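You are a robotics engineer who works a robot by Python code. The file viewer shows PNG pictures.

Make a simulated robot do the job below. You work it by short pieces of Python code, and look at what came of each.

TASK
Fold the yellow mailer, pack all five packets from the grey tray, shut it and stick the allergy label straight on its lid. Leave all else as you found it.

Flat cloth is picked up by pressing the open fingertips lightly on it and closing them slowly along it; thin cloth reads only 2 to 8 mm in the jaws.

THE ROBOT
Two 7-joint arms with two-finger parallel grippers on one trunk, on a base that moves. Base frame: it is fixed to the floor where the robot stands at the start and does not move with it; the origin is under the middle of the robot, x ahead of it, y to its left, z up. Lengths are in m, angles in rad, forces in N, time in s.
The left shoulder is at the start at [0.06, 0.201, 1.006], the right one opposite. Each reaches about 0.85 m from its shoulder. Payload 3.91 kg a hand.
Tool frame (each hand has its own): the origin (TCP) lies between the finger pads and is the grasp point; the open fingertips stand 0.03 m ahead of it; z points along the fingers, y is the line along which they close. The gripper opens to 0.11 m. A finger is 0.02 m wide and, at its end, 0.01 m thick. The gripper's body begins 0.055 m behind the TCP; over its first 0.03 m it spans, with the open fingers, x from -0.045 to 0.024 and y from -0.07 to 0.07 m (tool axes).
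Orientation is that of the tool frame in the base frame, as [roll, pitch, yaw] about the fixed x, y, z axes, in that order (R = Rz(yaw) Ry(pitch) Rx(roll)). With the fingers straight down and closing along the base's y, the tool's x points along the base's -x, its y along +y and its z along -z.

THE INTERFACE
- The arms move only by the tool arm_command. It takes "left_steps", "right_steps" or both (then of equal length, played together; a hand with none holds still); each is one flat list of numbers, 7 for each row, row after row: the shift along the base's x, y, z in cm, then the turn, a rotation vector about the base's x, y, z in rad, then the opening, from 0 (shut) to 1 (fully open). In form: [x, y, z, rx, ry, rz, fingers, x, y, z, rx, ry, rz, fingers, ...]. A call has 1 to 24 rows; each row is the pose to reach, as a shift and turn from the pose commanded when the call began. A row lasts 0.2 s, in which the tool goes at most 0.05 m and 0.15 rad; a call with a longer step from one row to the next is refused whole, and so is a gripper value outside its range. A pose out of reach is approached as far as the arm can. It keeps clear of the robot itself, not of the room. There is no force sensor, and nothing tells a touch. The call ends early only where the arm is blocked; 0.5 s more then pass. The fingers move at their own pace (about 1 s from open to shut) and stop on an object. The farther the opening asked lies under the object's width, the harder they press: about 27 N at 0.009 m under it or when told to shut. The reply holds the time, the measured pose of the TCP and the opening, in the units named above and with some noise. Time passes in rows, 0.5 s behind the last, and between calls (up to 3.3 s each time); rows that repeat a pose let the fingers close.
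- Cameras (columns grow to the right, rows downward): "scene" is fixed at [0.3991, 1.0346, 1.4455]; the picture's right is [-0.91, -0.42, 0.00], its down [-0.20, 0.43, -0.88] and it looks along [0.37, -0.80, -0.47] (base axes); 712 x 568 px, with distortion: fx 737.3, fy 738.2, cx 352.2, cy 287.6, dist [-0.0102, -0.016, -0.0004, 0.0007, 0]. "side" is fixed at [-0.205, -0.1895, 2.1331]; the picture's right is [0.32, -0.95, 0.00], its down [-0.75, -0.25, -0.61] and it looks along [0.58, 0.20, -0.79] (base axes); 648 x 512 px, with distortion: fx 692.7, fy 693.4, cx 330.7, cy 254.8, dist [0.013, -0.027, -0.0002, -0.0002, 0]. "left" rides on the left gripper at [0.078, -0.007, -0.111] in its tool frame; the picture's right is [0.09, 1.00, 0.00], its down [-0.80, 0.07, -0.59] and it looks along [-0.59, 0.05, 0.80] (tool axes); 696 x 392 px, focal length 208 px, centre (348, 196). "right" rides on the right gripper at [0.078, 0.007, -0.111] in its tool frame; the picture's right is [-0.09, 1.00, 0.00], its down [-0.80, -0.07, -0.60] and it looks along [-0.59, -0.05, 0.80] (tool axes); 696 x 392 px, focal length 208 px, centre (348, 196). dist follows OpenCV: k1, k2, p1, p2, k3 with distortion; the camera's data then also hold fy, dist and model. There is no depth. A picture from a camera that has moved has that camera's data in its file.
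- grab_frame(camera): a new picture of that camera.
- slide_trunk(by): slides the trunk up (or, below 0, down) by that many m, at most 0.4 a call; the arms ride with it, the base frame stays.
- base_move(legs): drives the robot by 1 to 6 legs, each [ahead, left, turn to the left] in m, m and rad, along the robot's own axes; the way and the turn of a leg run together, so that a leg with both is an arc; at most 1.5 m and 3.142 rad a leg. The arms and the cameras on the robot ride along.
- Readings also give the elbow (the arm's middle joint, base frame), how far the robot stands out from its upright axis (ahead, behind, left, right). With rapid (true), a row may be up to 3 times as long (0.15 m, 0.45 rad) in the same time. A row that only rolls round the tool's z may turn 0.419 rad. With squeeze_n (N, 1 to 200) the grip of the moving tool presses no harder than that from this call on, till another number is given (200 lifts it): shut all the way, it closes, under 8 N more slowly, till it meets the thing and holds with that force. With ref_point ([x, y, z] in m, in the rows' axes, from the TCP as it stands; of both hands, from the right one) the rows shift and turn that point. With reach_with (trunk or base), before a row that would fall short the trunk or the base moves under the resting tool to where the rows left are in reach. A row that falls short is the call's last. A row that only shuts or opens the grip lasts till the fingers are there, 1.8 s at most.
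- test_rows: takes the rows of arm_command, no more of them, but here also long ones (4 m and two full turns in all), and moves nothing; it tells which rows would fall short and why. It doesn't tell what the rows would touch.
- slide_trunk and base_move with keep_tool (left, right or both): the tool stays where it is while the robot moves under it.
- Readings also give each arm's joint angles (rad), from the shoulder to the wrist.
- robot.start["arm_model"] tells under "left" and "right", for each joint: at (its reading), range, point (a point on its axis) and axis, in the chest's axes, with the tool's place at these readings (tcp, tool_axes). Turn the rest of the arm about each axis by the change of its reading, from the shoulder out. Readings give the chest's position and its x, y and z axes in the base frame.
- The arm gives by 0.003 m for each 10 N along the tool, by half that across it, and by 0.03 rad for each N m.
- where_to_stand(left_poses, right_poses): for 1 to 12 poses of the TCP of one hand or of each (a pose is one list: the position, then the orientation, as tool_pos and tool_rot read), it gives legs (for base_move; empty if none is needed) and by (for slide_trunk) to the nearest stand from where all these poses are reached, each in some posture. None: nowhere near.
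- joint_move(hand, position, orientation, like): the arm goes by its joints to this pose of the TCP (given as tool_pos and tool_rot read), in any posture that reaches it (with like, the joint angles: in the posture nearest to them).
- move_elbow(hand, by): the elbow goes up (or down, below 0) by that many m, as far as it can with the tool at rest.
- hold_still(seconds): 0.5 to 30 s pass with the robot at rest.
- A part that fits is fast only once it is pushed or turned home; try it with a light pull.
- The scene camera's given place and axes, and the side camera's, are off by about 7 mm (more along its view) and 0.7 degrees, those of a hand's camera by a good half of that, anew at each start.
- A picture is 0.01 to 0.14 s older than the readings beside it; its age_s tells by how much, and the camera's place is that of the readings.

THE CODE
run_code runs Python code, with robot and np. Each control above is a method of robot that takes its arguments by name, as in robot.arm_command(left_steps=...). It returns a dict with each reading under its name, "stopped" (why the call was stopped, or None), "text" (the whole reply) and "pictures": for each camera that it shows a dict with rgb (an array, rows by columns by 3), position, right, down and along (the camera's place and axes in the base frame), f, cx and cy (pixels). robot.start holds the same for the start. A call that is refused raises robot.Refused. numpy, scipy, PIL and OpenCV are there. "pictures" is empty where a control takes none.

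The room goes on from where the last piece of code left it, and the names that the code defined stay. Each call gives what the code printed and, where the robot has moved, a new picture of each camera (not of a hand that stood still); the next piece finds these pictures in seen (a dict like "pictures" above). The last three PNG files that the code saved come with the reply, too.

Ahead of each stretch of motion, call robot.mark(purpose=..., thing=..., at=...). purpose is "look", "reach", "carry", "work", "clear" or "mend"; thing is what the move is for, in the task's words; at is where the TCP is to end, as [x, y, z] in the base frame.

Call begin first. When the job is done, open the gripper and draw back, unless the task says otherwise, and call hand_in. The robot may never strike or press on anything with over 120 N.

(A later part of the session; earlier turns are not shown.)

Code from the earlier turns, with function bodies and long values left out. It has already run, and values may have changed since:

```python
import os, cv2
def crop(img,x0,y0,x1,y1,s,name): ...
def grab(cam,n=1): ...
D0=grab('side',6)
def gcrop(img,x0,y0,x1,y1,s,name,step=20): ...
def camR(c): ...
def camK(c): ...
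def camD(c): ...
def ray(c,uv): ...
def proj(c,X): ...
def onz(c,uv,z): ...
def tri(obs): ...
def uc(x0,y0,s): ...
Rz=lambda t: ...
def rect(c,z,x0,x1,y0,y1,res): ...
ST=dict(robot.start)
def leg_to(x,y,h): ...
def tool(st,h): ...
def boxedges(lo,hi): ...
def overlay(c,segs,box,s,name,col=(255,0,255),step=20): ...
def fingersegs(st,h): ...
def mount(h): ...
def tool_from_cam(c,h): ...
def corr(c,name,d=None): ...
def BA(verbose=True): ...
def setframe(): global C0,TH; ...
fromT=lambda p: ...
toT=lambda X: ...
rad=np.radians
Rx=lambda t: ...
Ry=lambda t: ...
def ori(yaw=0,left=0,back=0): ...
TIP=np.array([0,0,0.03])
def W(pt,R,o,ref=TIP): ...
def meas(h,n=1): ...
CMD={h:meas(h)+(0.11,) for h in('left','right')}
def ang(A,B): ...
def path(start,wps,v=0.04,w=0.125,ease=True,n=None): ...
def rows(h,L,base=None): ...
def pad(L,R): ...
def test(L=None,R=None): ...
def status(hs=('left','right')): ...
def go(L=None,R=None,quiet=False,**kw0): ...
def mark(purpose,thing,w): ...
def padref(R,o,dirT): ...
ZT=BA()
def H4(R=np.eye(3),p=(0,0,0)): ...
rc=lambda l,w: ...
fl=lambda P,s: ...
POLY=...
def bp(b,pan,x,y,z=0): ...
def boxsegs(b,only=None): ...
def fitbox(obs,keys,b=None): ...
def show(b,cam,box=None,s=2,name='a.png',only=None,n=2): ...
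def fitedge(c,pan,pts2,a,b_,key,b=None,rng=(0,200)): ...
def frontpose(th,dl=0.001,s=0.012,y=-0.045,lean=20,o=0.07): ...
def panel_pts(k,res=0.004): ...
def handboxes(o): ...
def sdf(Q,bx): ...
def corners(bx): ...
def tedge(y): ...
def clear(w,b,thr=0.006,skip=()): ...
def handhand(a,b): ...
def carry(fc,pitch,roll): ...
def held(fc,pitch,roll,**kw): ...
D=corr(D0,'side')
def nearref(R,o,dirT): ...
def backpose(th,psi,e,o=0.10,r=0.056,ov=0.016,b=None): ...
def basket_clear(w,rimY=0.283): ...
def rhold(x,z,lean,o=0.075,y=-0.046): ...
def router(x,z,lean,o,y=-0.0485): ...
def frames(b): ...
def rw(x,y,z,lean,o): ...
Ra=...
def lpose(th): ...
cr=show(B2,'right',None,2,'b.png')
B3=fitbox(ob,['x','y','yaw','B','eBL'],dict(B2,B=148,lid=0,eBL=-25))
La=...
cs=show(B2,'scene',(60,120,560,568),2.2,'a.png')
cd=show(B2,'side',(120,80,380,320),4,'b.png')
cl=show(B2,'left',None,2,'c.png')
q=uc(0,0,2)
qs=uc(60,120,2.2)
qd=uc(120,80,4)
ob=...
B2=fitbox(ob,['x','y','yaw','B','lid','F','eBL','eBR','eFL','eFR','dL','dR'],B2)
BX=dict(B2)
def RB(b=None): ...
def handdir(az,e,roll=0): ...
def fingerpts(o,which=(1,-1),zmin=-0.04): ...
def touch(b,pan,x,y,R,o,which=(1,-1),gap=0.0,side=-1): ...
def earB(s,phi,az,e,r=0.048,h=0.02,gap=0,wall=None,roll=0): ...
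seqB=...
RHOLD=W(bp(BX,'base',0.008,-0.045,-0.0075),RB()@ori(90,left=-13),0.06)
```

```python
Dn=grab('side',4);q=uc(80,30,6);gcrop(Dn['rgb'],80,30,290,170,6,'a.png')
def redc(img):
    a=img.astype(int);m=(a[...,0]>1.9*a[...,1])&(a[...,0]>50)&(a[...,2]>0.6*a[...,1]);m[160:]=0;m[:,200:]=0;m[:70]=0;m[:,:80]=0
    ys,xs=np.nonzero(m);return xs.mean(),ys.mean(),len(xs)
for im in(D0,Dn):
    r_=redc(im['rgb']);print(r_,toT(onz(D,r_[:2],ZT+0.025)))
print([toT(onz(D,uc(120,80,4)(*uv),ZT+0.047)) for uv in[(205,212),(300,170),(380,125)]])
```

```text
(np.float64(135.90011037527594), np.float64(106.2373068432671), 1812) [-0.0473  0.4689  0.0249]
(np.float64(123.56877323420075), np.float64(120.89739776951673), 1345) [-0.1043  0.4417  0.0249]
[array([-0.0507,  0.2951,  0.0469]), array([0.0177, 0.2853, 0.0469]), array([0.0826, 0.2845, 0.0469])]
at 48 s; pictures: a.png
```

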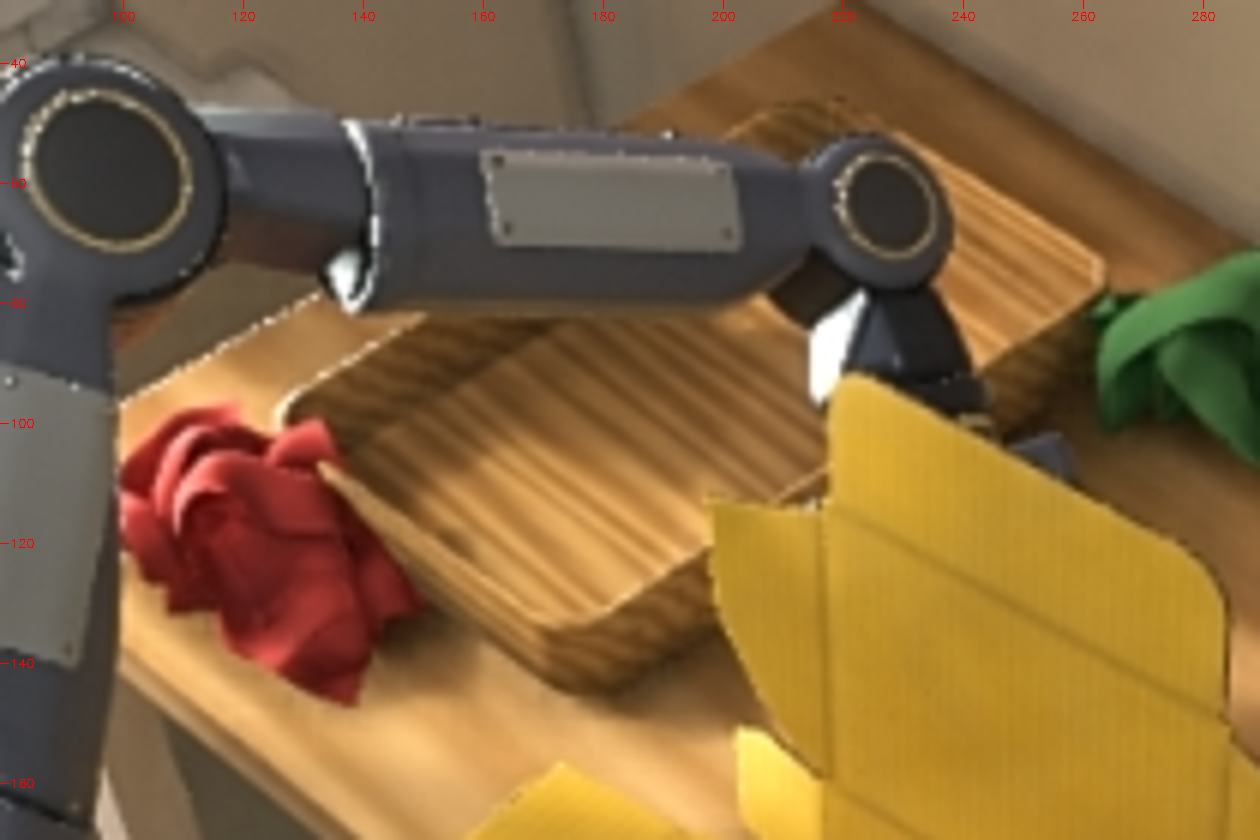

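```python
RV=ori(2.5)
La=path(CMD['left'],[W((0.055,0.125,0.08),Rz(rad(-5))@ori(-80,left=36),0.08),W((0.045,0.24,0.09),ori(-30,left=8),0.06),W((0.035,0.286,0.066),RV,0.05)],w=0.14)
Ra=path(CMD['right'],[W((-0.085,-0.222,0.018),ori(93),0.06),W(bp(BX,'base',0.008,-0.08,0.025),RB()@ori(90,left=-10),0.06),W(bp(BX,'base',0.008,-0.045,0.008),RHOLD[1],0.06)])
Ra+=[W(bp(BX,'base',0.008,-0.045,0.0),RHOLD[1],0.06),W(bp(BX,'base',0.008,-0.045,-0.005),RHOLD[1],0.06),RHOLD]
print([clear(w,BX) for w in La],[basket_clear(w) for w in La]);print([clear(w,BX) for w in Ra]);test(La,Ra)
mark('mend','basket',La[-1])
go(La,Ra)
cl=corr(grab('left',3),'left')
overlay(cl,[(fromT((-0.04,0.285,0.047)),fromT((0.25,0.295,0.047)))],(0,0,696,392),2,'a.png')
```

```text
[[], [], [], [], [], [], [], [], [], [], [], [], [], [], [], [], []] [22, 35, 53, 70, 83, 95, 87, 71, 56, 43, 36, 35, 33, 29, 23, 18, 16]
[[], [], [], [], [], [], ['base/f+tip 6.0'], ['base/f+tip -1.8', 'table/f+tip 0.2', 'table/f-tip 0.2'], ['base/f+tip -5.2', 'table/f+tip -4.8', 'table/f-tip -4.8'], ['base/f+tip -5.2', 'table/f+tip -7.3', 'table/f-tip -7.3']]
every row is in reach
t 51.4
left tip [0.0323 0.2865 0.0657] err mm [-2.7  0.5 -0.3] rot [ 0.     0.003 -0.002] open 0.0496 q [0.173, 0.468, -0.038, 1.438, -0.351, 1.187, -0.01] elb [-0.26  0.27  0.42]
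right tip [-0.0859 -0.049   0.0022] err mm [-0.1 -0.1  9.7] rot [ 0.001 -0.     0.001] open 0.0601 q [-0.08, 0.691, 0.546, 1.874, -0.581, 0.848, -0.778] elb [-0.21 -0.33  0.4 ]
at 51 s; pictures: scene, right, left, side, a.png
```

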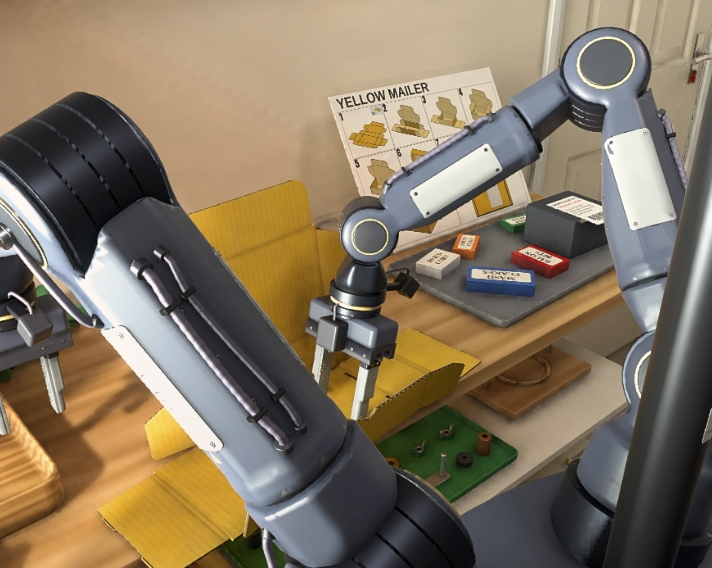

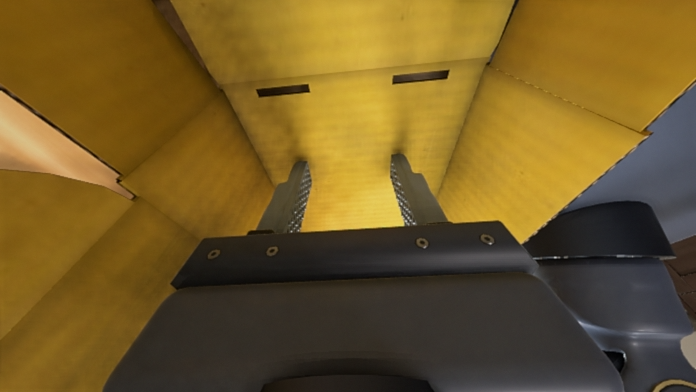

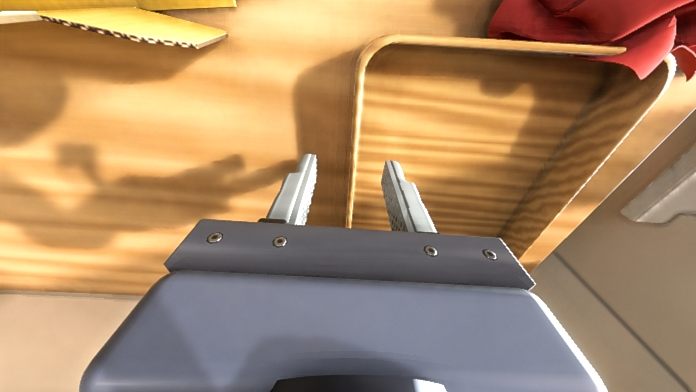

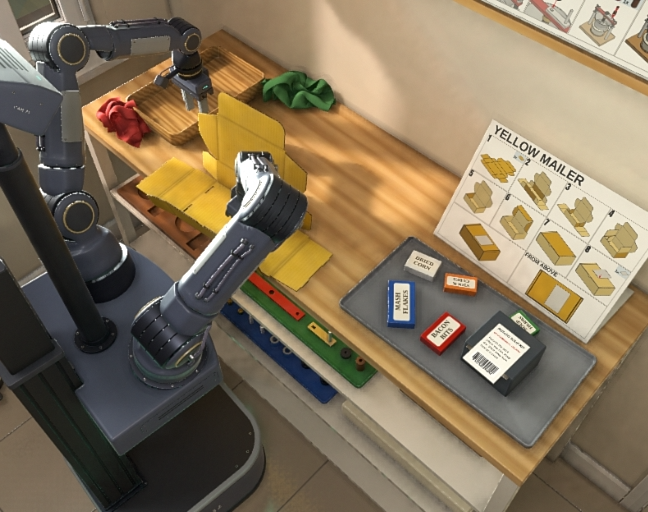

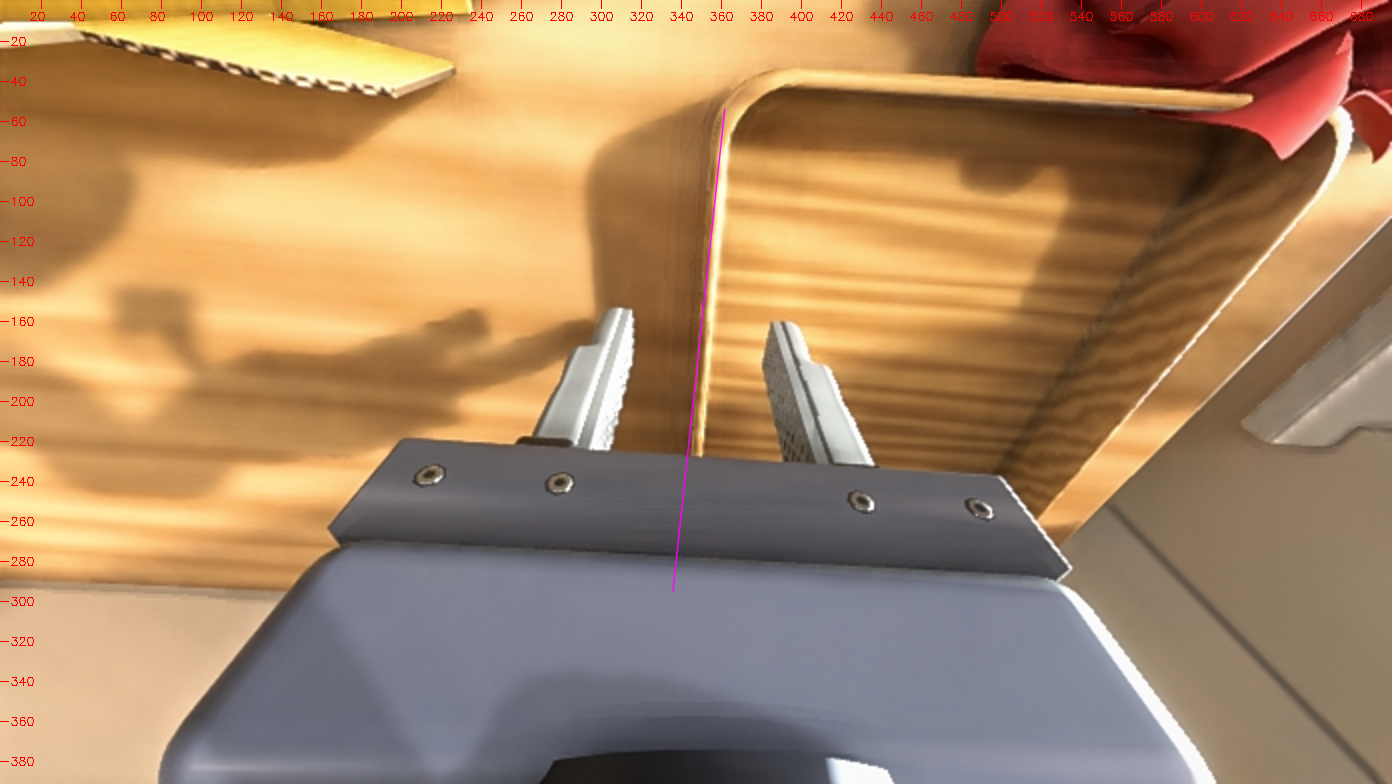

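```python
RV=ori(3)
g=np.array([0.035,0.290,0.022]);d=np.array([0.078,0.083,0.001])
La=[W(g+[0,-0.001,0.025],RV,0.035),W(g+[0,0,0.006],RV,0.02),W(g,RV,0.005),W(g,RV,0.0),W(g,RV,0.0)]
La+=path(La[-1],[W(g+d,ori(2.5),0.0)],v=0.02)
test(La)
mark('mend','basket: slide it back',La[-1])
go(La)
Dn=grab('side',3);gcrop(Dn['rgb'],80,10,350,170,5,'a.png')
```

```text
every row is in reach
t 54.7
left tip [0.1103 0.3741 0.0246] err mm [-2.7  1.1  1.6] rot [-0.003  0.003 -0.004] open 0.0044 q [0.33, 0.782, -0.045, 0.948, -0.307, 1.3, -0.223] elb [-0.18  0.3   0.34]
right tip [-0.0859 -0.049   0.0021] err mm [-0.1 -0.1  9.6] rot [ 0.001 -0.001  0.001] open 0.0601 q [-0.08, 0.689, 0.546, 1.876, -0.581, 0.848, -0.777] elb [-0.21 -0.33  0.4 ]
at 55 s; pictures: scene, left, side, a.png
```

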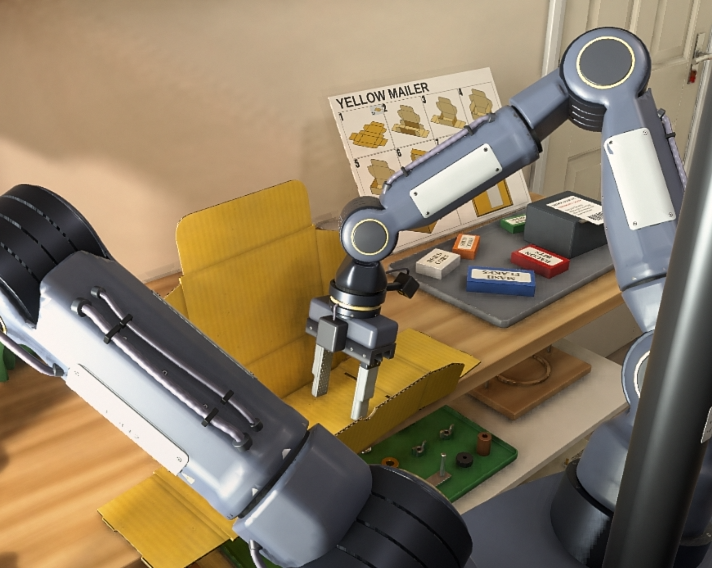

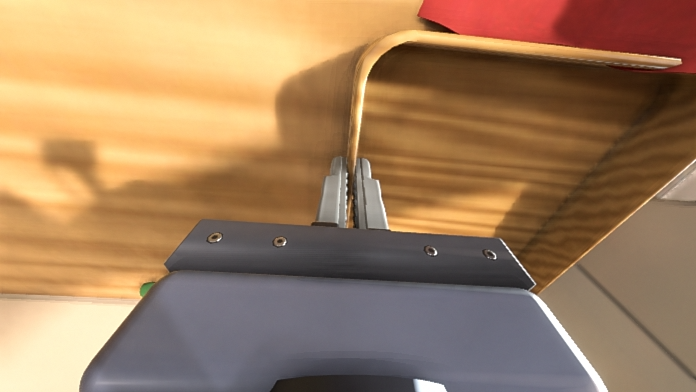

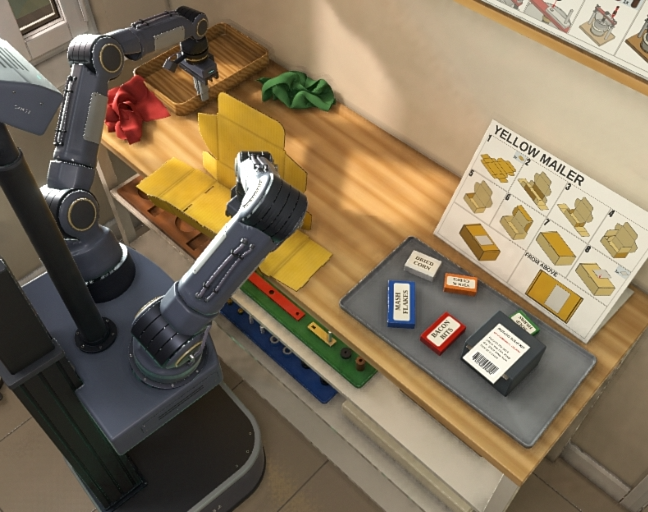

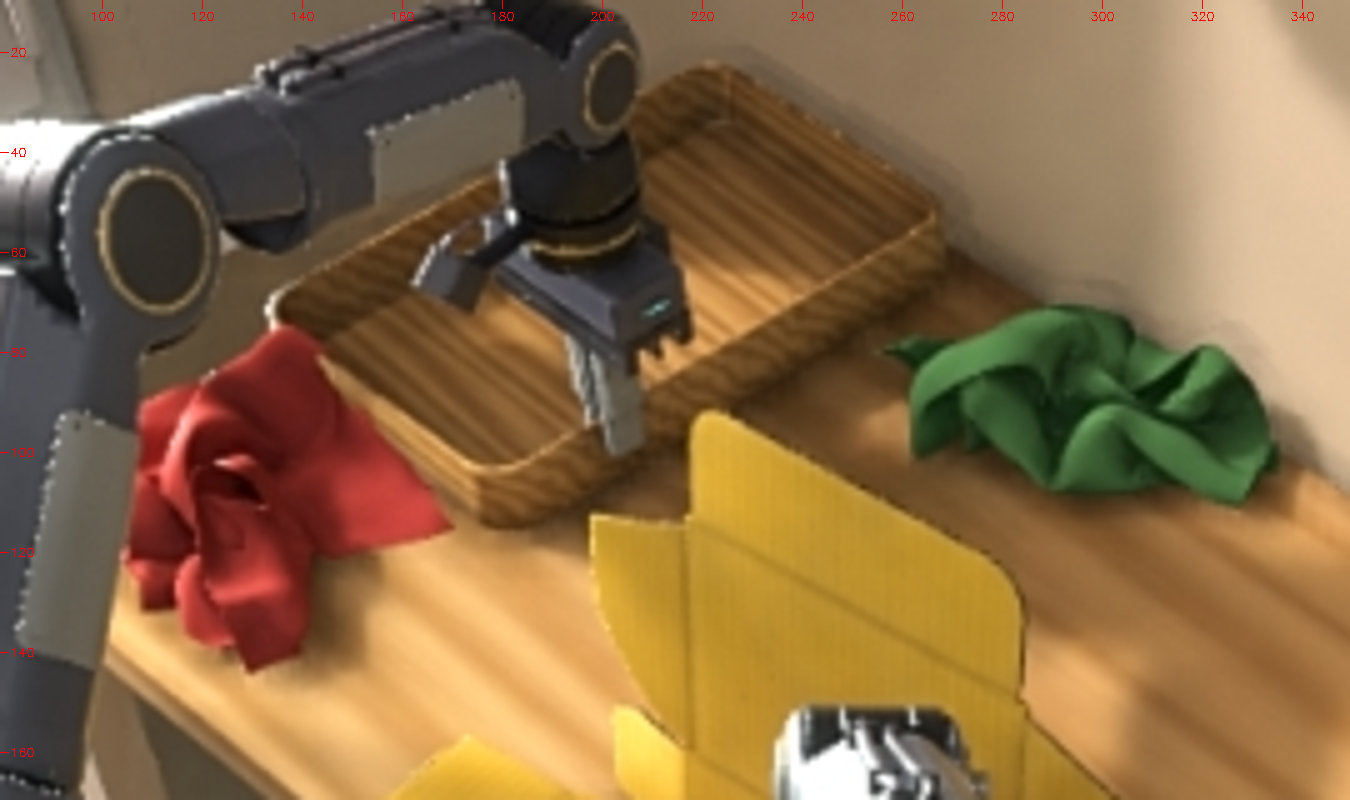

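```python
cr=corr(grab('right',3),'right')
BX=fitbox([(cr,('base',.0378,-.1068),(283,91)),(cr,('base',-.0378,-.1068),(420,77.5)),(cr,('F',.070,.110),(651,134)),(cr,('lid',.002,-.103),(136,197))],['x','y','yaw','F','B'],BX)
def ear(n,phi,left,back,r=0.048,h=0.02,gap=0,wall=None,yaw=0,o=0.0,which=(1,-1)):
    s=1 if n[2]=='L' else -1;b=dict(BX,**{n:phi});b[n[1]]=wall or BX[n[1]]
    return touch(b,n,r,(-s if n[1]=='B' else s)*h,RB()@ori(s*yaw,left=s*left,back=back),o,which,gap=gap),b
seqB=[(-12,42,-4,.048,.026,.007),(10,42,0,.048,.025,0),(32,41,2,.048,.024,0),(55,38,6,.048,.022,0),(78,33,10,.048,.02,0),(100,27,14,.048,.02,0),(120,21,17,.048,.02,0),(138,16,19,.048,.02,0),(153,13,20,.048,.02,0),(165,12,20,.048,.02,0)]
EB=[]
for a in seqB:
    w,b=ear('eBL',*a,wall=np.interp(a[0],[-12,10,60,120,166],[83,87,86,81,76]));EB.append(w);print(a[0],np.round(w[0]+w[1]@TIP,3),clear(w,b),handhand(w,RHOLD))
seqF=[(-3,10,0,.048,.022,.007),(20,10,0,.048,.022,0),(45,10,0,.048,.022,0),(70,10,0,.048,.022,0),(95,10,0,.048,.022,0),(118,10,0,.048,.022,0),(138,10,0,.048,.022,0),(153,10,0,.048,.02,0),(165,10,0,.048,.02,0)]
EF=[]
for a in seqF:
    w,b=ear('eFL',*a,wall=np.interp(a[0],[-3,20,60,120,166],[78,83,82,77,72]));b['eBL']=85;EF.append(w);print(a[0],np.round(w[0]+w[1]@TIP,3),clear(w,b),handhand(w,RHOLD))
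```

```text
{'x': -0.0969, 'y': -0.0036, 'yaw': 8.0497, 'F': 73.288, 'B': 85.5904} res [-1.2 -2.1  0.7 -0.5  0.3  1.   0.   2.1]
-12 [-0.011  0.162  0.02 ] ['dL/body -1.4'] (0.192, 'f-tip/f-tip')
10 [-0.043  0.165  0.023] ['dL/body 4.4', 'eBL/f-tip 0.3'] (0.189, 'f-tip/motor')
32 [-0.06   0.161  0.024] ['dL/body 3.3', 'eBL/f-tip 0.8'] (0.184, 'f-tip/motor')
55 [-0.076  0.15   0.023] ['eBL/f-tip 0.9'] (0.174, 'f-tip/motor')
78 [-0.086  0.131  0.023] ['eBL/f-tip 0.7'] (0.151, 'body/motor')
100 [-0.087  0.112  0.025] ['eBL/f-tip 0.6'] (0.122, 'body/motor')
120 [-0.083  0.097  0.026] ['eBL/f-tip 0.9'] (0.096, 'body/motor')
138 [-0.074  0.084  0.026] ['eBL/f-tip 1.1'] (0.072, 'body/motor')
153 [-0.063  0.075  0.025] ['eBL/f-tip 0.7'] (0.056, 'body/motor')
165 [-0.052  0.07   0.024] ['eBL/f-tip 0.3'] (0.048, 'body/motor')
-3 [-0.224  0.136  0.014] [] (0.149, 'body/motor')
20 [-0.194  0.145  0.021] ['eFL/f- 0.2'] (0.143, 'body/motor')
45 [-0.172  0.144  0.023] ['eFL/f- 0.2'] (0.135, 'body/motor')
70 [-0.152  0.13   0.027] ['eFL/f- 0.7'] (0.12, 'body/motor')
95 [-0.141  0.109  0.03 ] ['eFL/f-tip 0.6'] (0.098, 'body/motor')
118 [-0.14   0.091  0.031] ['eFL/f-tip 0.7'] (0.082, 'body/motor')
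138 [-0.144  0.075  0.031] ['eFL/f-tip 0.9'] (0.066, 'body/motor')
153 [-0.152  0.063  0.028] ['eFL/f-tip 0.3'] (0.055, 'body/motor')
165 [-0.161  0.055  0.025] ['eFL/f-tip 0.5'] (0.05, 'body/motor')
at 55 s; pictures: none, as the robot has not moved
```

```python
BX.update(x=-0.0988,y=-0.0043,yaw=8.3,F=76,B=83)
seqB=[(-12,48,-4,.05,.026,.007),(10,47,0,.05,.025,0),(32,45,3,.05,.024,0),(55,40,7,.049,.022,0),(78,34,11,.048,.02,0),(100,27,14,.048,.02,0),(120,21,17,.048,.02,0),(138,16,19,.048,.02,0),(153,13,20,.048,.02,0),(166,12,20,.048,.02,0)]
EB=[ear('eBL',*a,wall=np.interp(a[0],[-12,10,60,120,166],[83,87,86,81,76]))[0] for a in seqB]
g1=g+d
La=[W(g1,ori(2.5),0.025),W(g1+[0,0,0.012],ori(2.5),0.03),W(g1+[0,-0.002,0.04],ori(2.5),0.03)]
La+=path(La[-1],[W((0.06,0.29,0.066),ori(4,left=22),0.01),W((0.005,0.205,0.04),RB()@ori(0,left=46,back=-4),0.0),EB[0]])
La+=EB[1:]
print([clear(w,BX) for w in La[:-9]],[basket_clear(w,0.366) for w in La]);test(La)
mark('clear','basket',La[2]);go(La[:3],quiet=True)
mark('work','yellow mailer: fold the left back ear',La[-1])
go(La[3:])
b=dict(BX,eBL=165,B=77)
cl=show(b,'left',None,2,'a.png');cd=show(b,'side',(100,60,360,300),4,'b.png')
```

```text
[[], [], [], [], [], [], [], [], [], [], [], []] [-27, -15, 13, 12, 21, 49, 64, 47, 39, 40, 52, 61, 63, 70, 91, 122, 155, 183, 205, 218, 224]
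every row is in reach
t 61.0
left tip [-0.0538  0.0702  0.0246] err mm [-0.6  1.2  1.1] rot [-0.001  0.002  0.001] open 0.0 q [-0.19, 0.269, 0.045, 2.217, -0.717, 0.419, 0.93] elb [-0.32  0.24  0.45]
right tip [-0.0857 -0.0489  0.0022] err mm [ 0.  -0.1  9.7] rot [ 0.003 -0.001  0.001] open 0.0601 q [-0.08, 0.691, 0.546, 1.873, -0.581, 0.848, -0.78] elb [-0.21 -0.33  0.4 ]
at 61 s; pictures: scene, left, side, a.png, b.png
```

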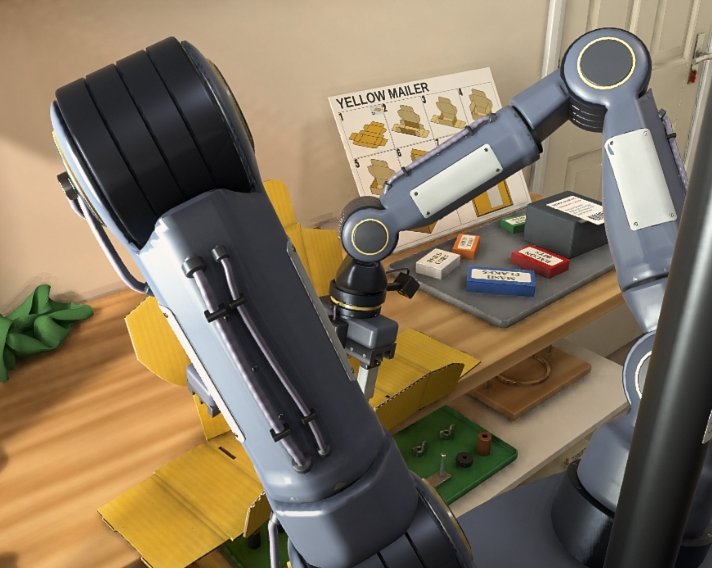

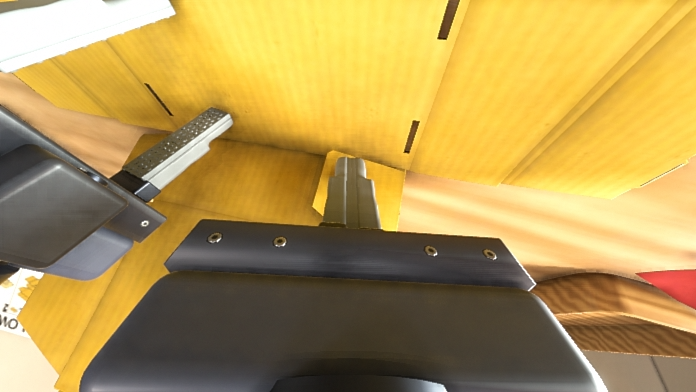

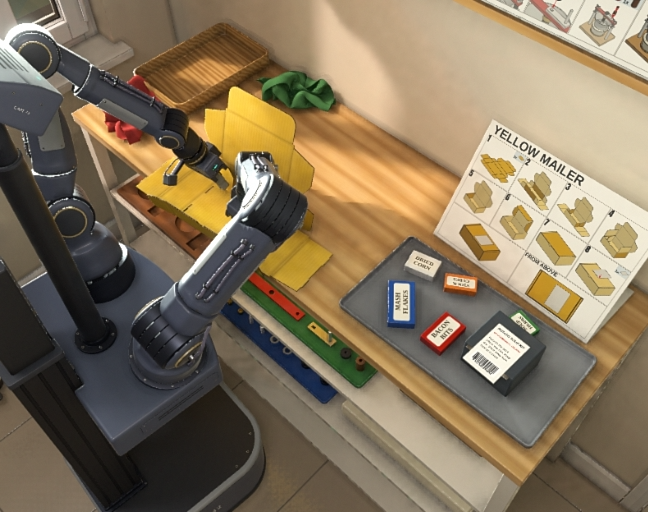

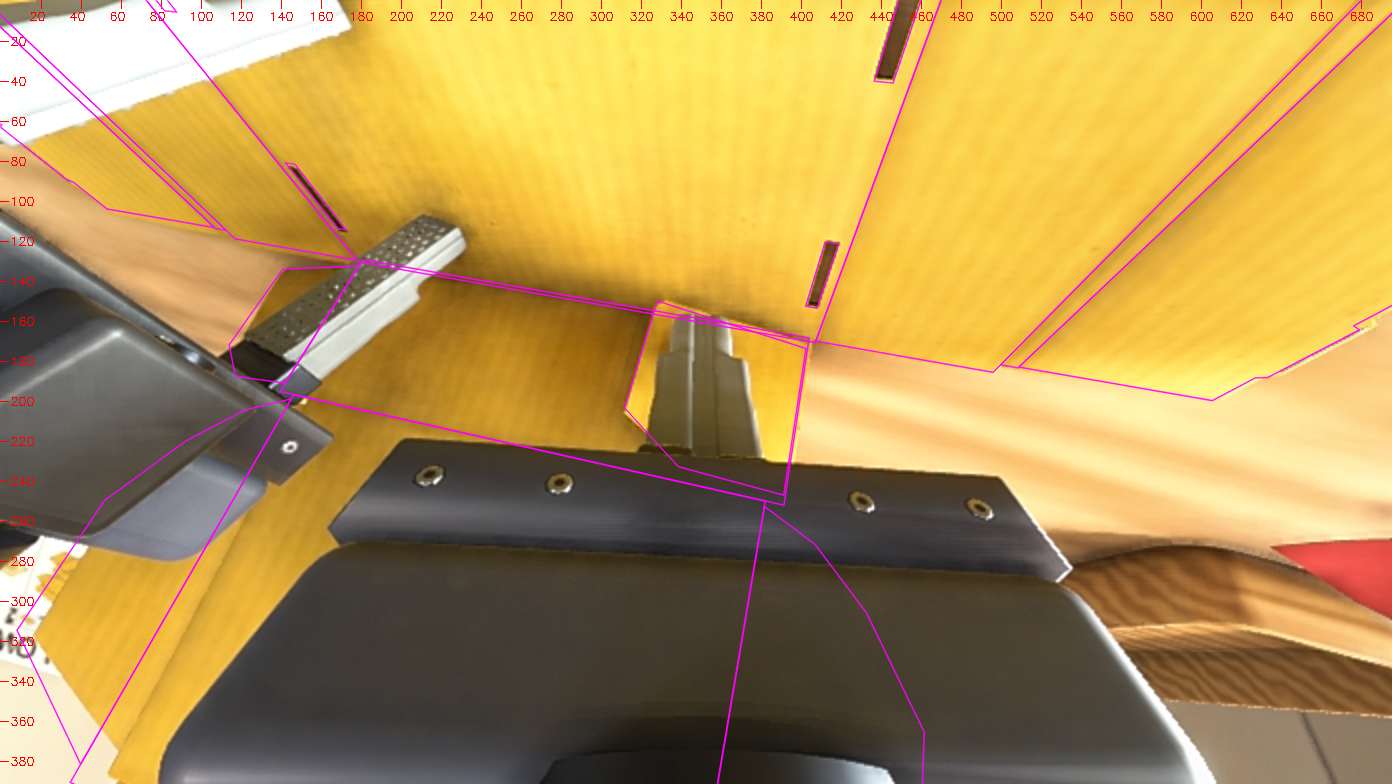

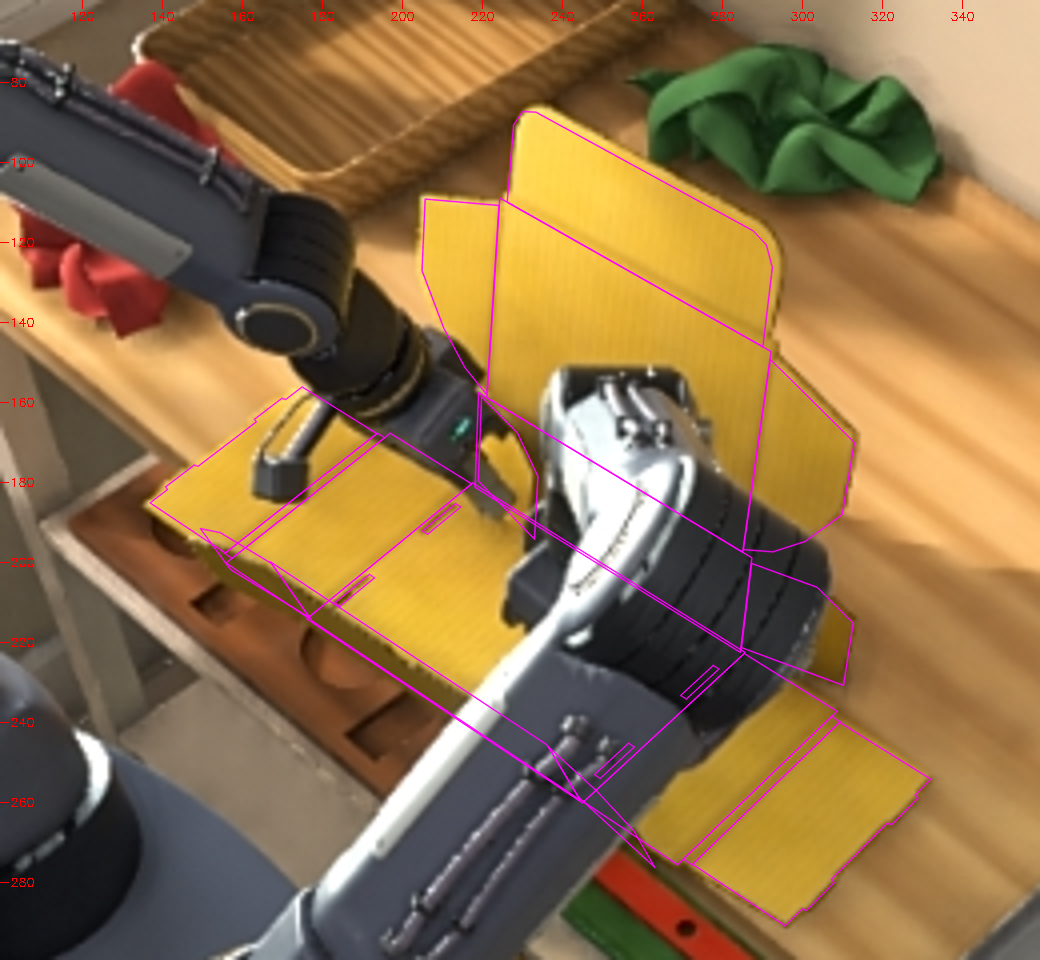

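```python
Rb=lambda l,bk:RB()@ori(0,left=l,back=bk)
bb=lambda x,y,z:bp(BX,'base',x,y,z)
seqF=[(-3,10,0,.05,.022,.008),(20,10,0,.05,.022,0),(45,10,0,.049,.022,0),(70,10,0,.048,.022,0),(95,10,0,.048,.022,0),(118,10,0,.048,.022,0),(138,10,0,.048,.022,0),(153,10,0,.048,.02,0),(166,10,0,.048,.02,0)]
EF=[ear('eFL',*a,wall=np.interp(a[0],[-3,20,60,120,166],[76,81,81,76,71]))[0] for a in seqF]
La=[ear('eBL',ph,l,bk,.05,.02,0,80)[0] for ph,l,bk in((148,12,18),(122,12,15),(95,12,12))]
La+=path(La[-1],[W(bb(0.005,0.165,0.026),Rb(11,8),0),W(bb(-0.05,0.203,0.026),Rb(10,3),0),W(bb(-0.095,0.196,0.022),Rb(10,0),0),EF[0]],ease=False,v=0.035)
print([clear(w,dict(BX,eBL=85)) for w in La[3:]]);test(La+EF[1:])
mark('reach','yellow mailer, left front ear',La[-1])
go(La)
b=dict(BX,eBL=88,B=80)
cl=show(b,'left',None,2,'a.png');cd=show(b,'side',(100,60,360,300),4,'b.png');cs=show(b,'scene',(60,280,400,568),3,'c.png')
```

```text
[[], [], [], [], ['eFL/f- 4.4'], []]
every row is in reach
STOPPED t: 63.5
left_tool_pos: [0.7032, 0.5985, 0.9104]
left_tool_rot: [-2.978, -0.002, 2.806]
left_opening: 0.0
left_joint angles: [0.155, -0.161, 0.106, 2.503, -0.244, 0.775, 0.295]
left_elbow: [0.5519, 0.7941, 1.319]
right_tool_pos: [0.7377, 0.3401, 0.8934]
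right_tool_rot: [-3.141, 0.221, -1.905]
right_opening: 0.0607
right_joint angles: [-0.082, 0.689, 0.545, 1.866, -0.581, 0.859, -0.782]
right_elbow: [0.4987, 0.1549, 1.2562]
left joints allow a turn about the tool's z of: [3.491, -2.793]
trunk travel left (down, up): [-0.451, 0.139]
robot x, y, heading: [0.3914, 0.5287, -0.511]
stands out: [0.457, 0.287, 0.374, 0.346]
chest position: [0.3947, 0.5291, 1.0061]
chest axes: [[0.8701, -0.4929, -0.0011], [0.4929, 0.8701, -0.0003], [0.0011, -0.0002, 1.0]]
stopped in row 9 (left hand): the arm was blocked; the commanded pose is now the measured one
left tip [-0.2327  0.1526  0.0191] err mm [-2.6 16.   7. ] rot [0.01  0.002 0.001] open 0.0 q [0.155, -0.161, 0.106, 2.503, -0.244, 0.775, 0.295] elb [-0.46  0.26  0.46]
right tip [-0.0843 -0.0498  0.0041] err mm [ 1.5 -1.  11.6] rot [-0.005  0.001 -0.001] open 0.0607 q [-0.082, 0.689, 0.545, 1.866, -0.581, 0.859, -0.782] elb [-0.21 -0.33  0.39]
at 64 s; pictures: scene, left, side, a.png, b.png, c.png
```

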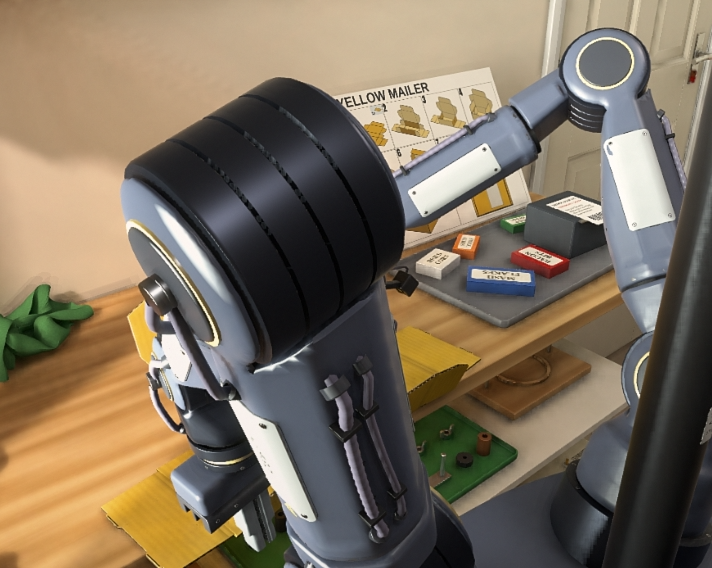

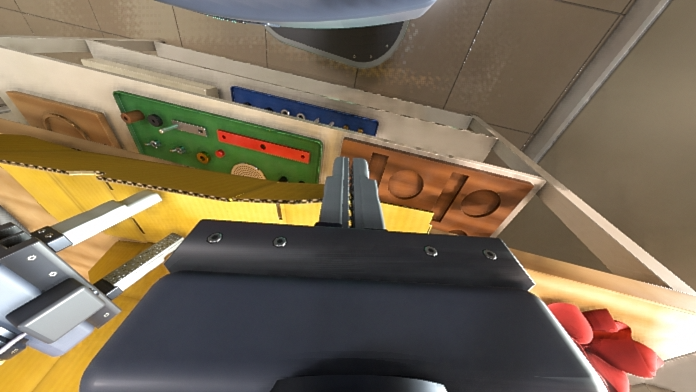

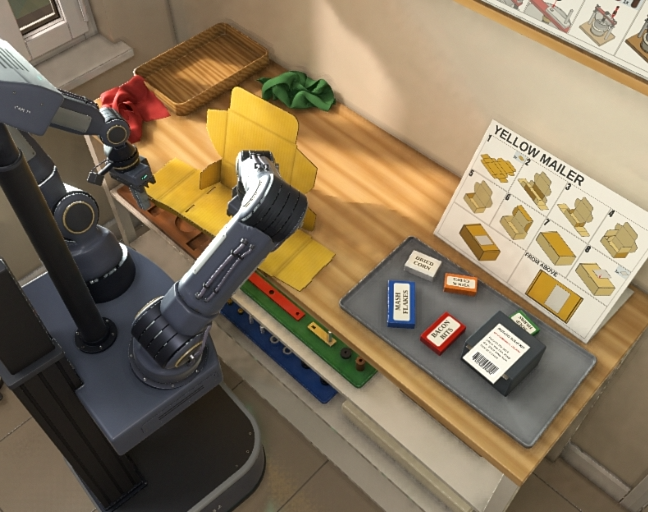

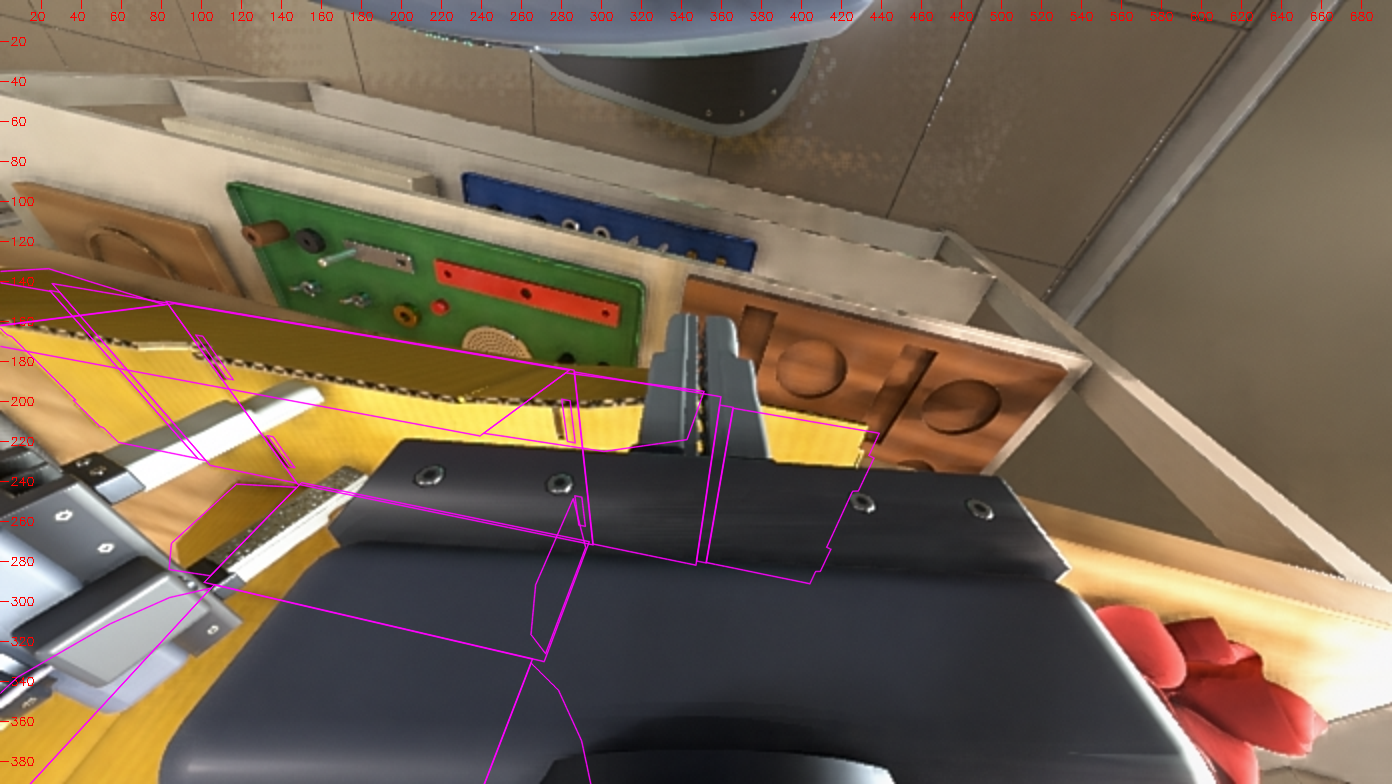

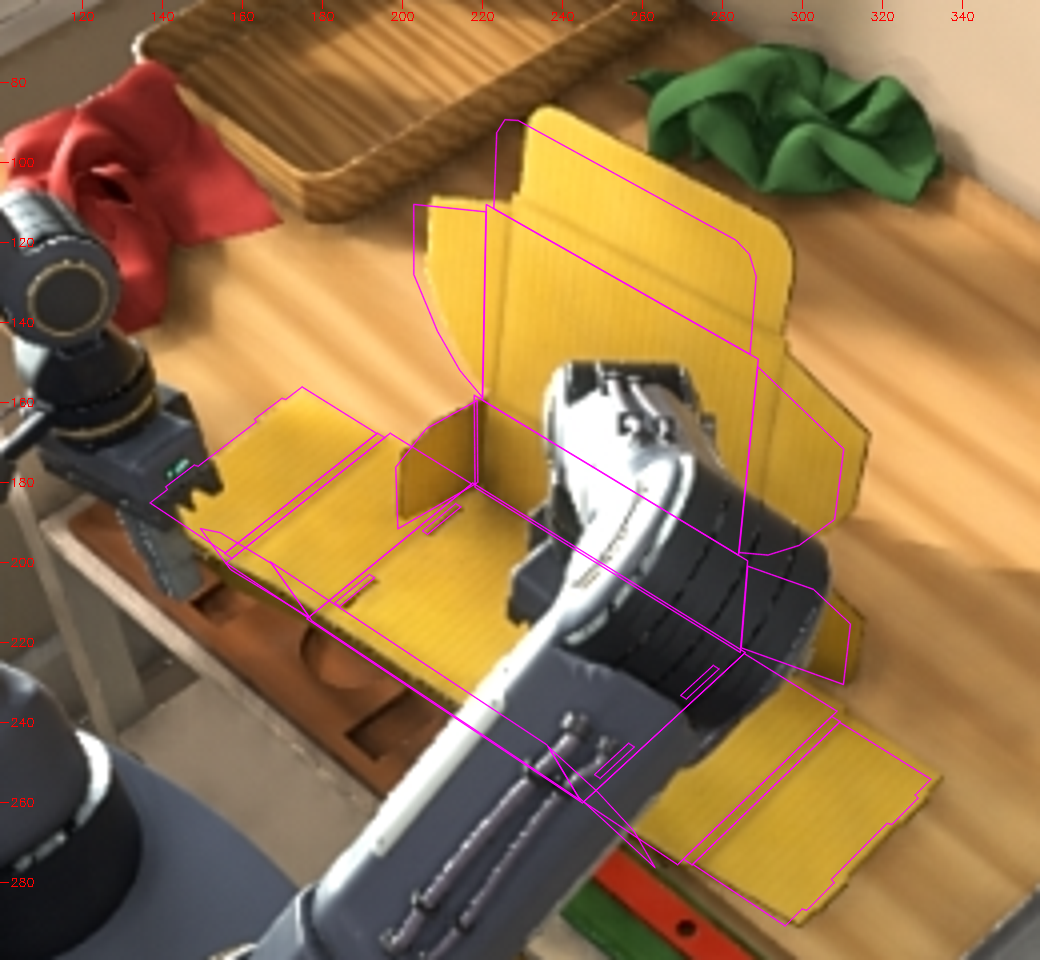

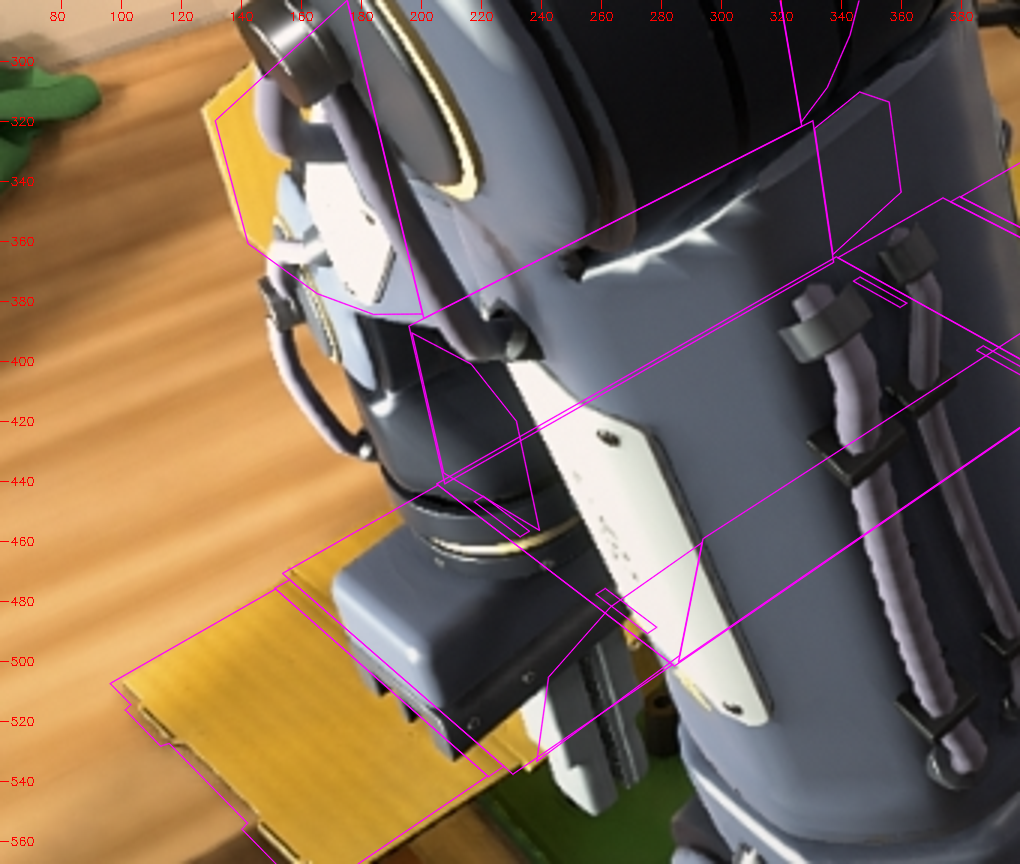

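```python
def resync(h):
    p,R=meas(h);p2,R2=tool(ST,h);CMD[h]=((p+toT(p2))/2,R,CMD[h][2])
resync('left');resync('right')
cr=show(dict(BX,eBL=85,B=76),'right',None,2,'a.png')
gcrop(cl['rgb'],0,140,460,260,3,'b.png');gcrop(cd['rgb'],130,70,350,300,5,'c.png')
```

```text
at 64 s; pictures: a.png, b.png, c.png
```

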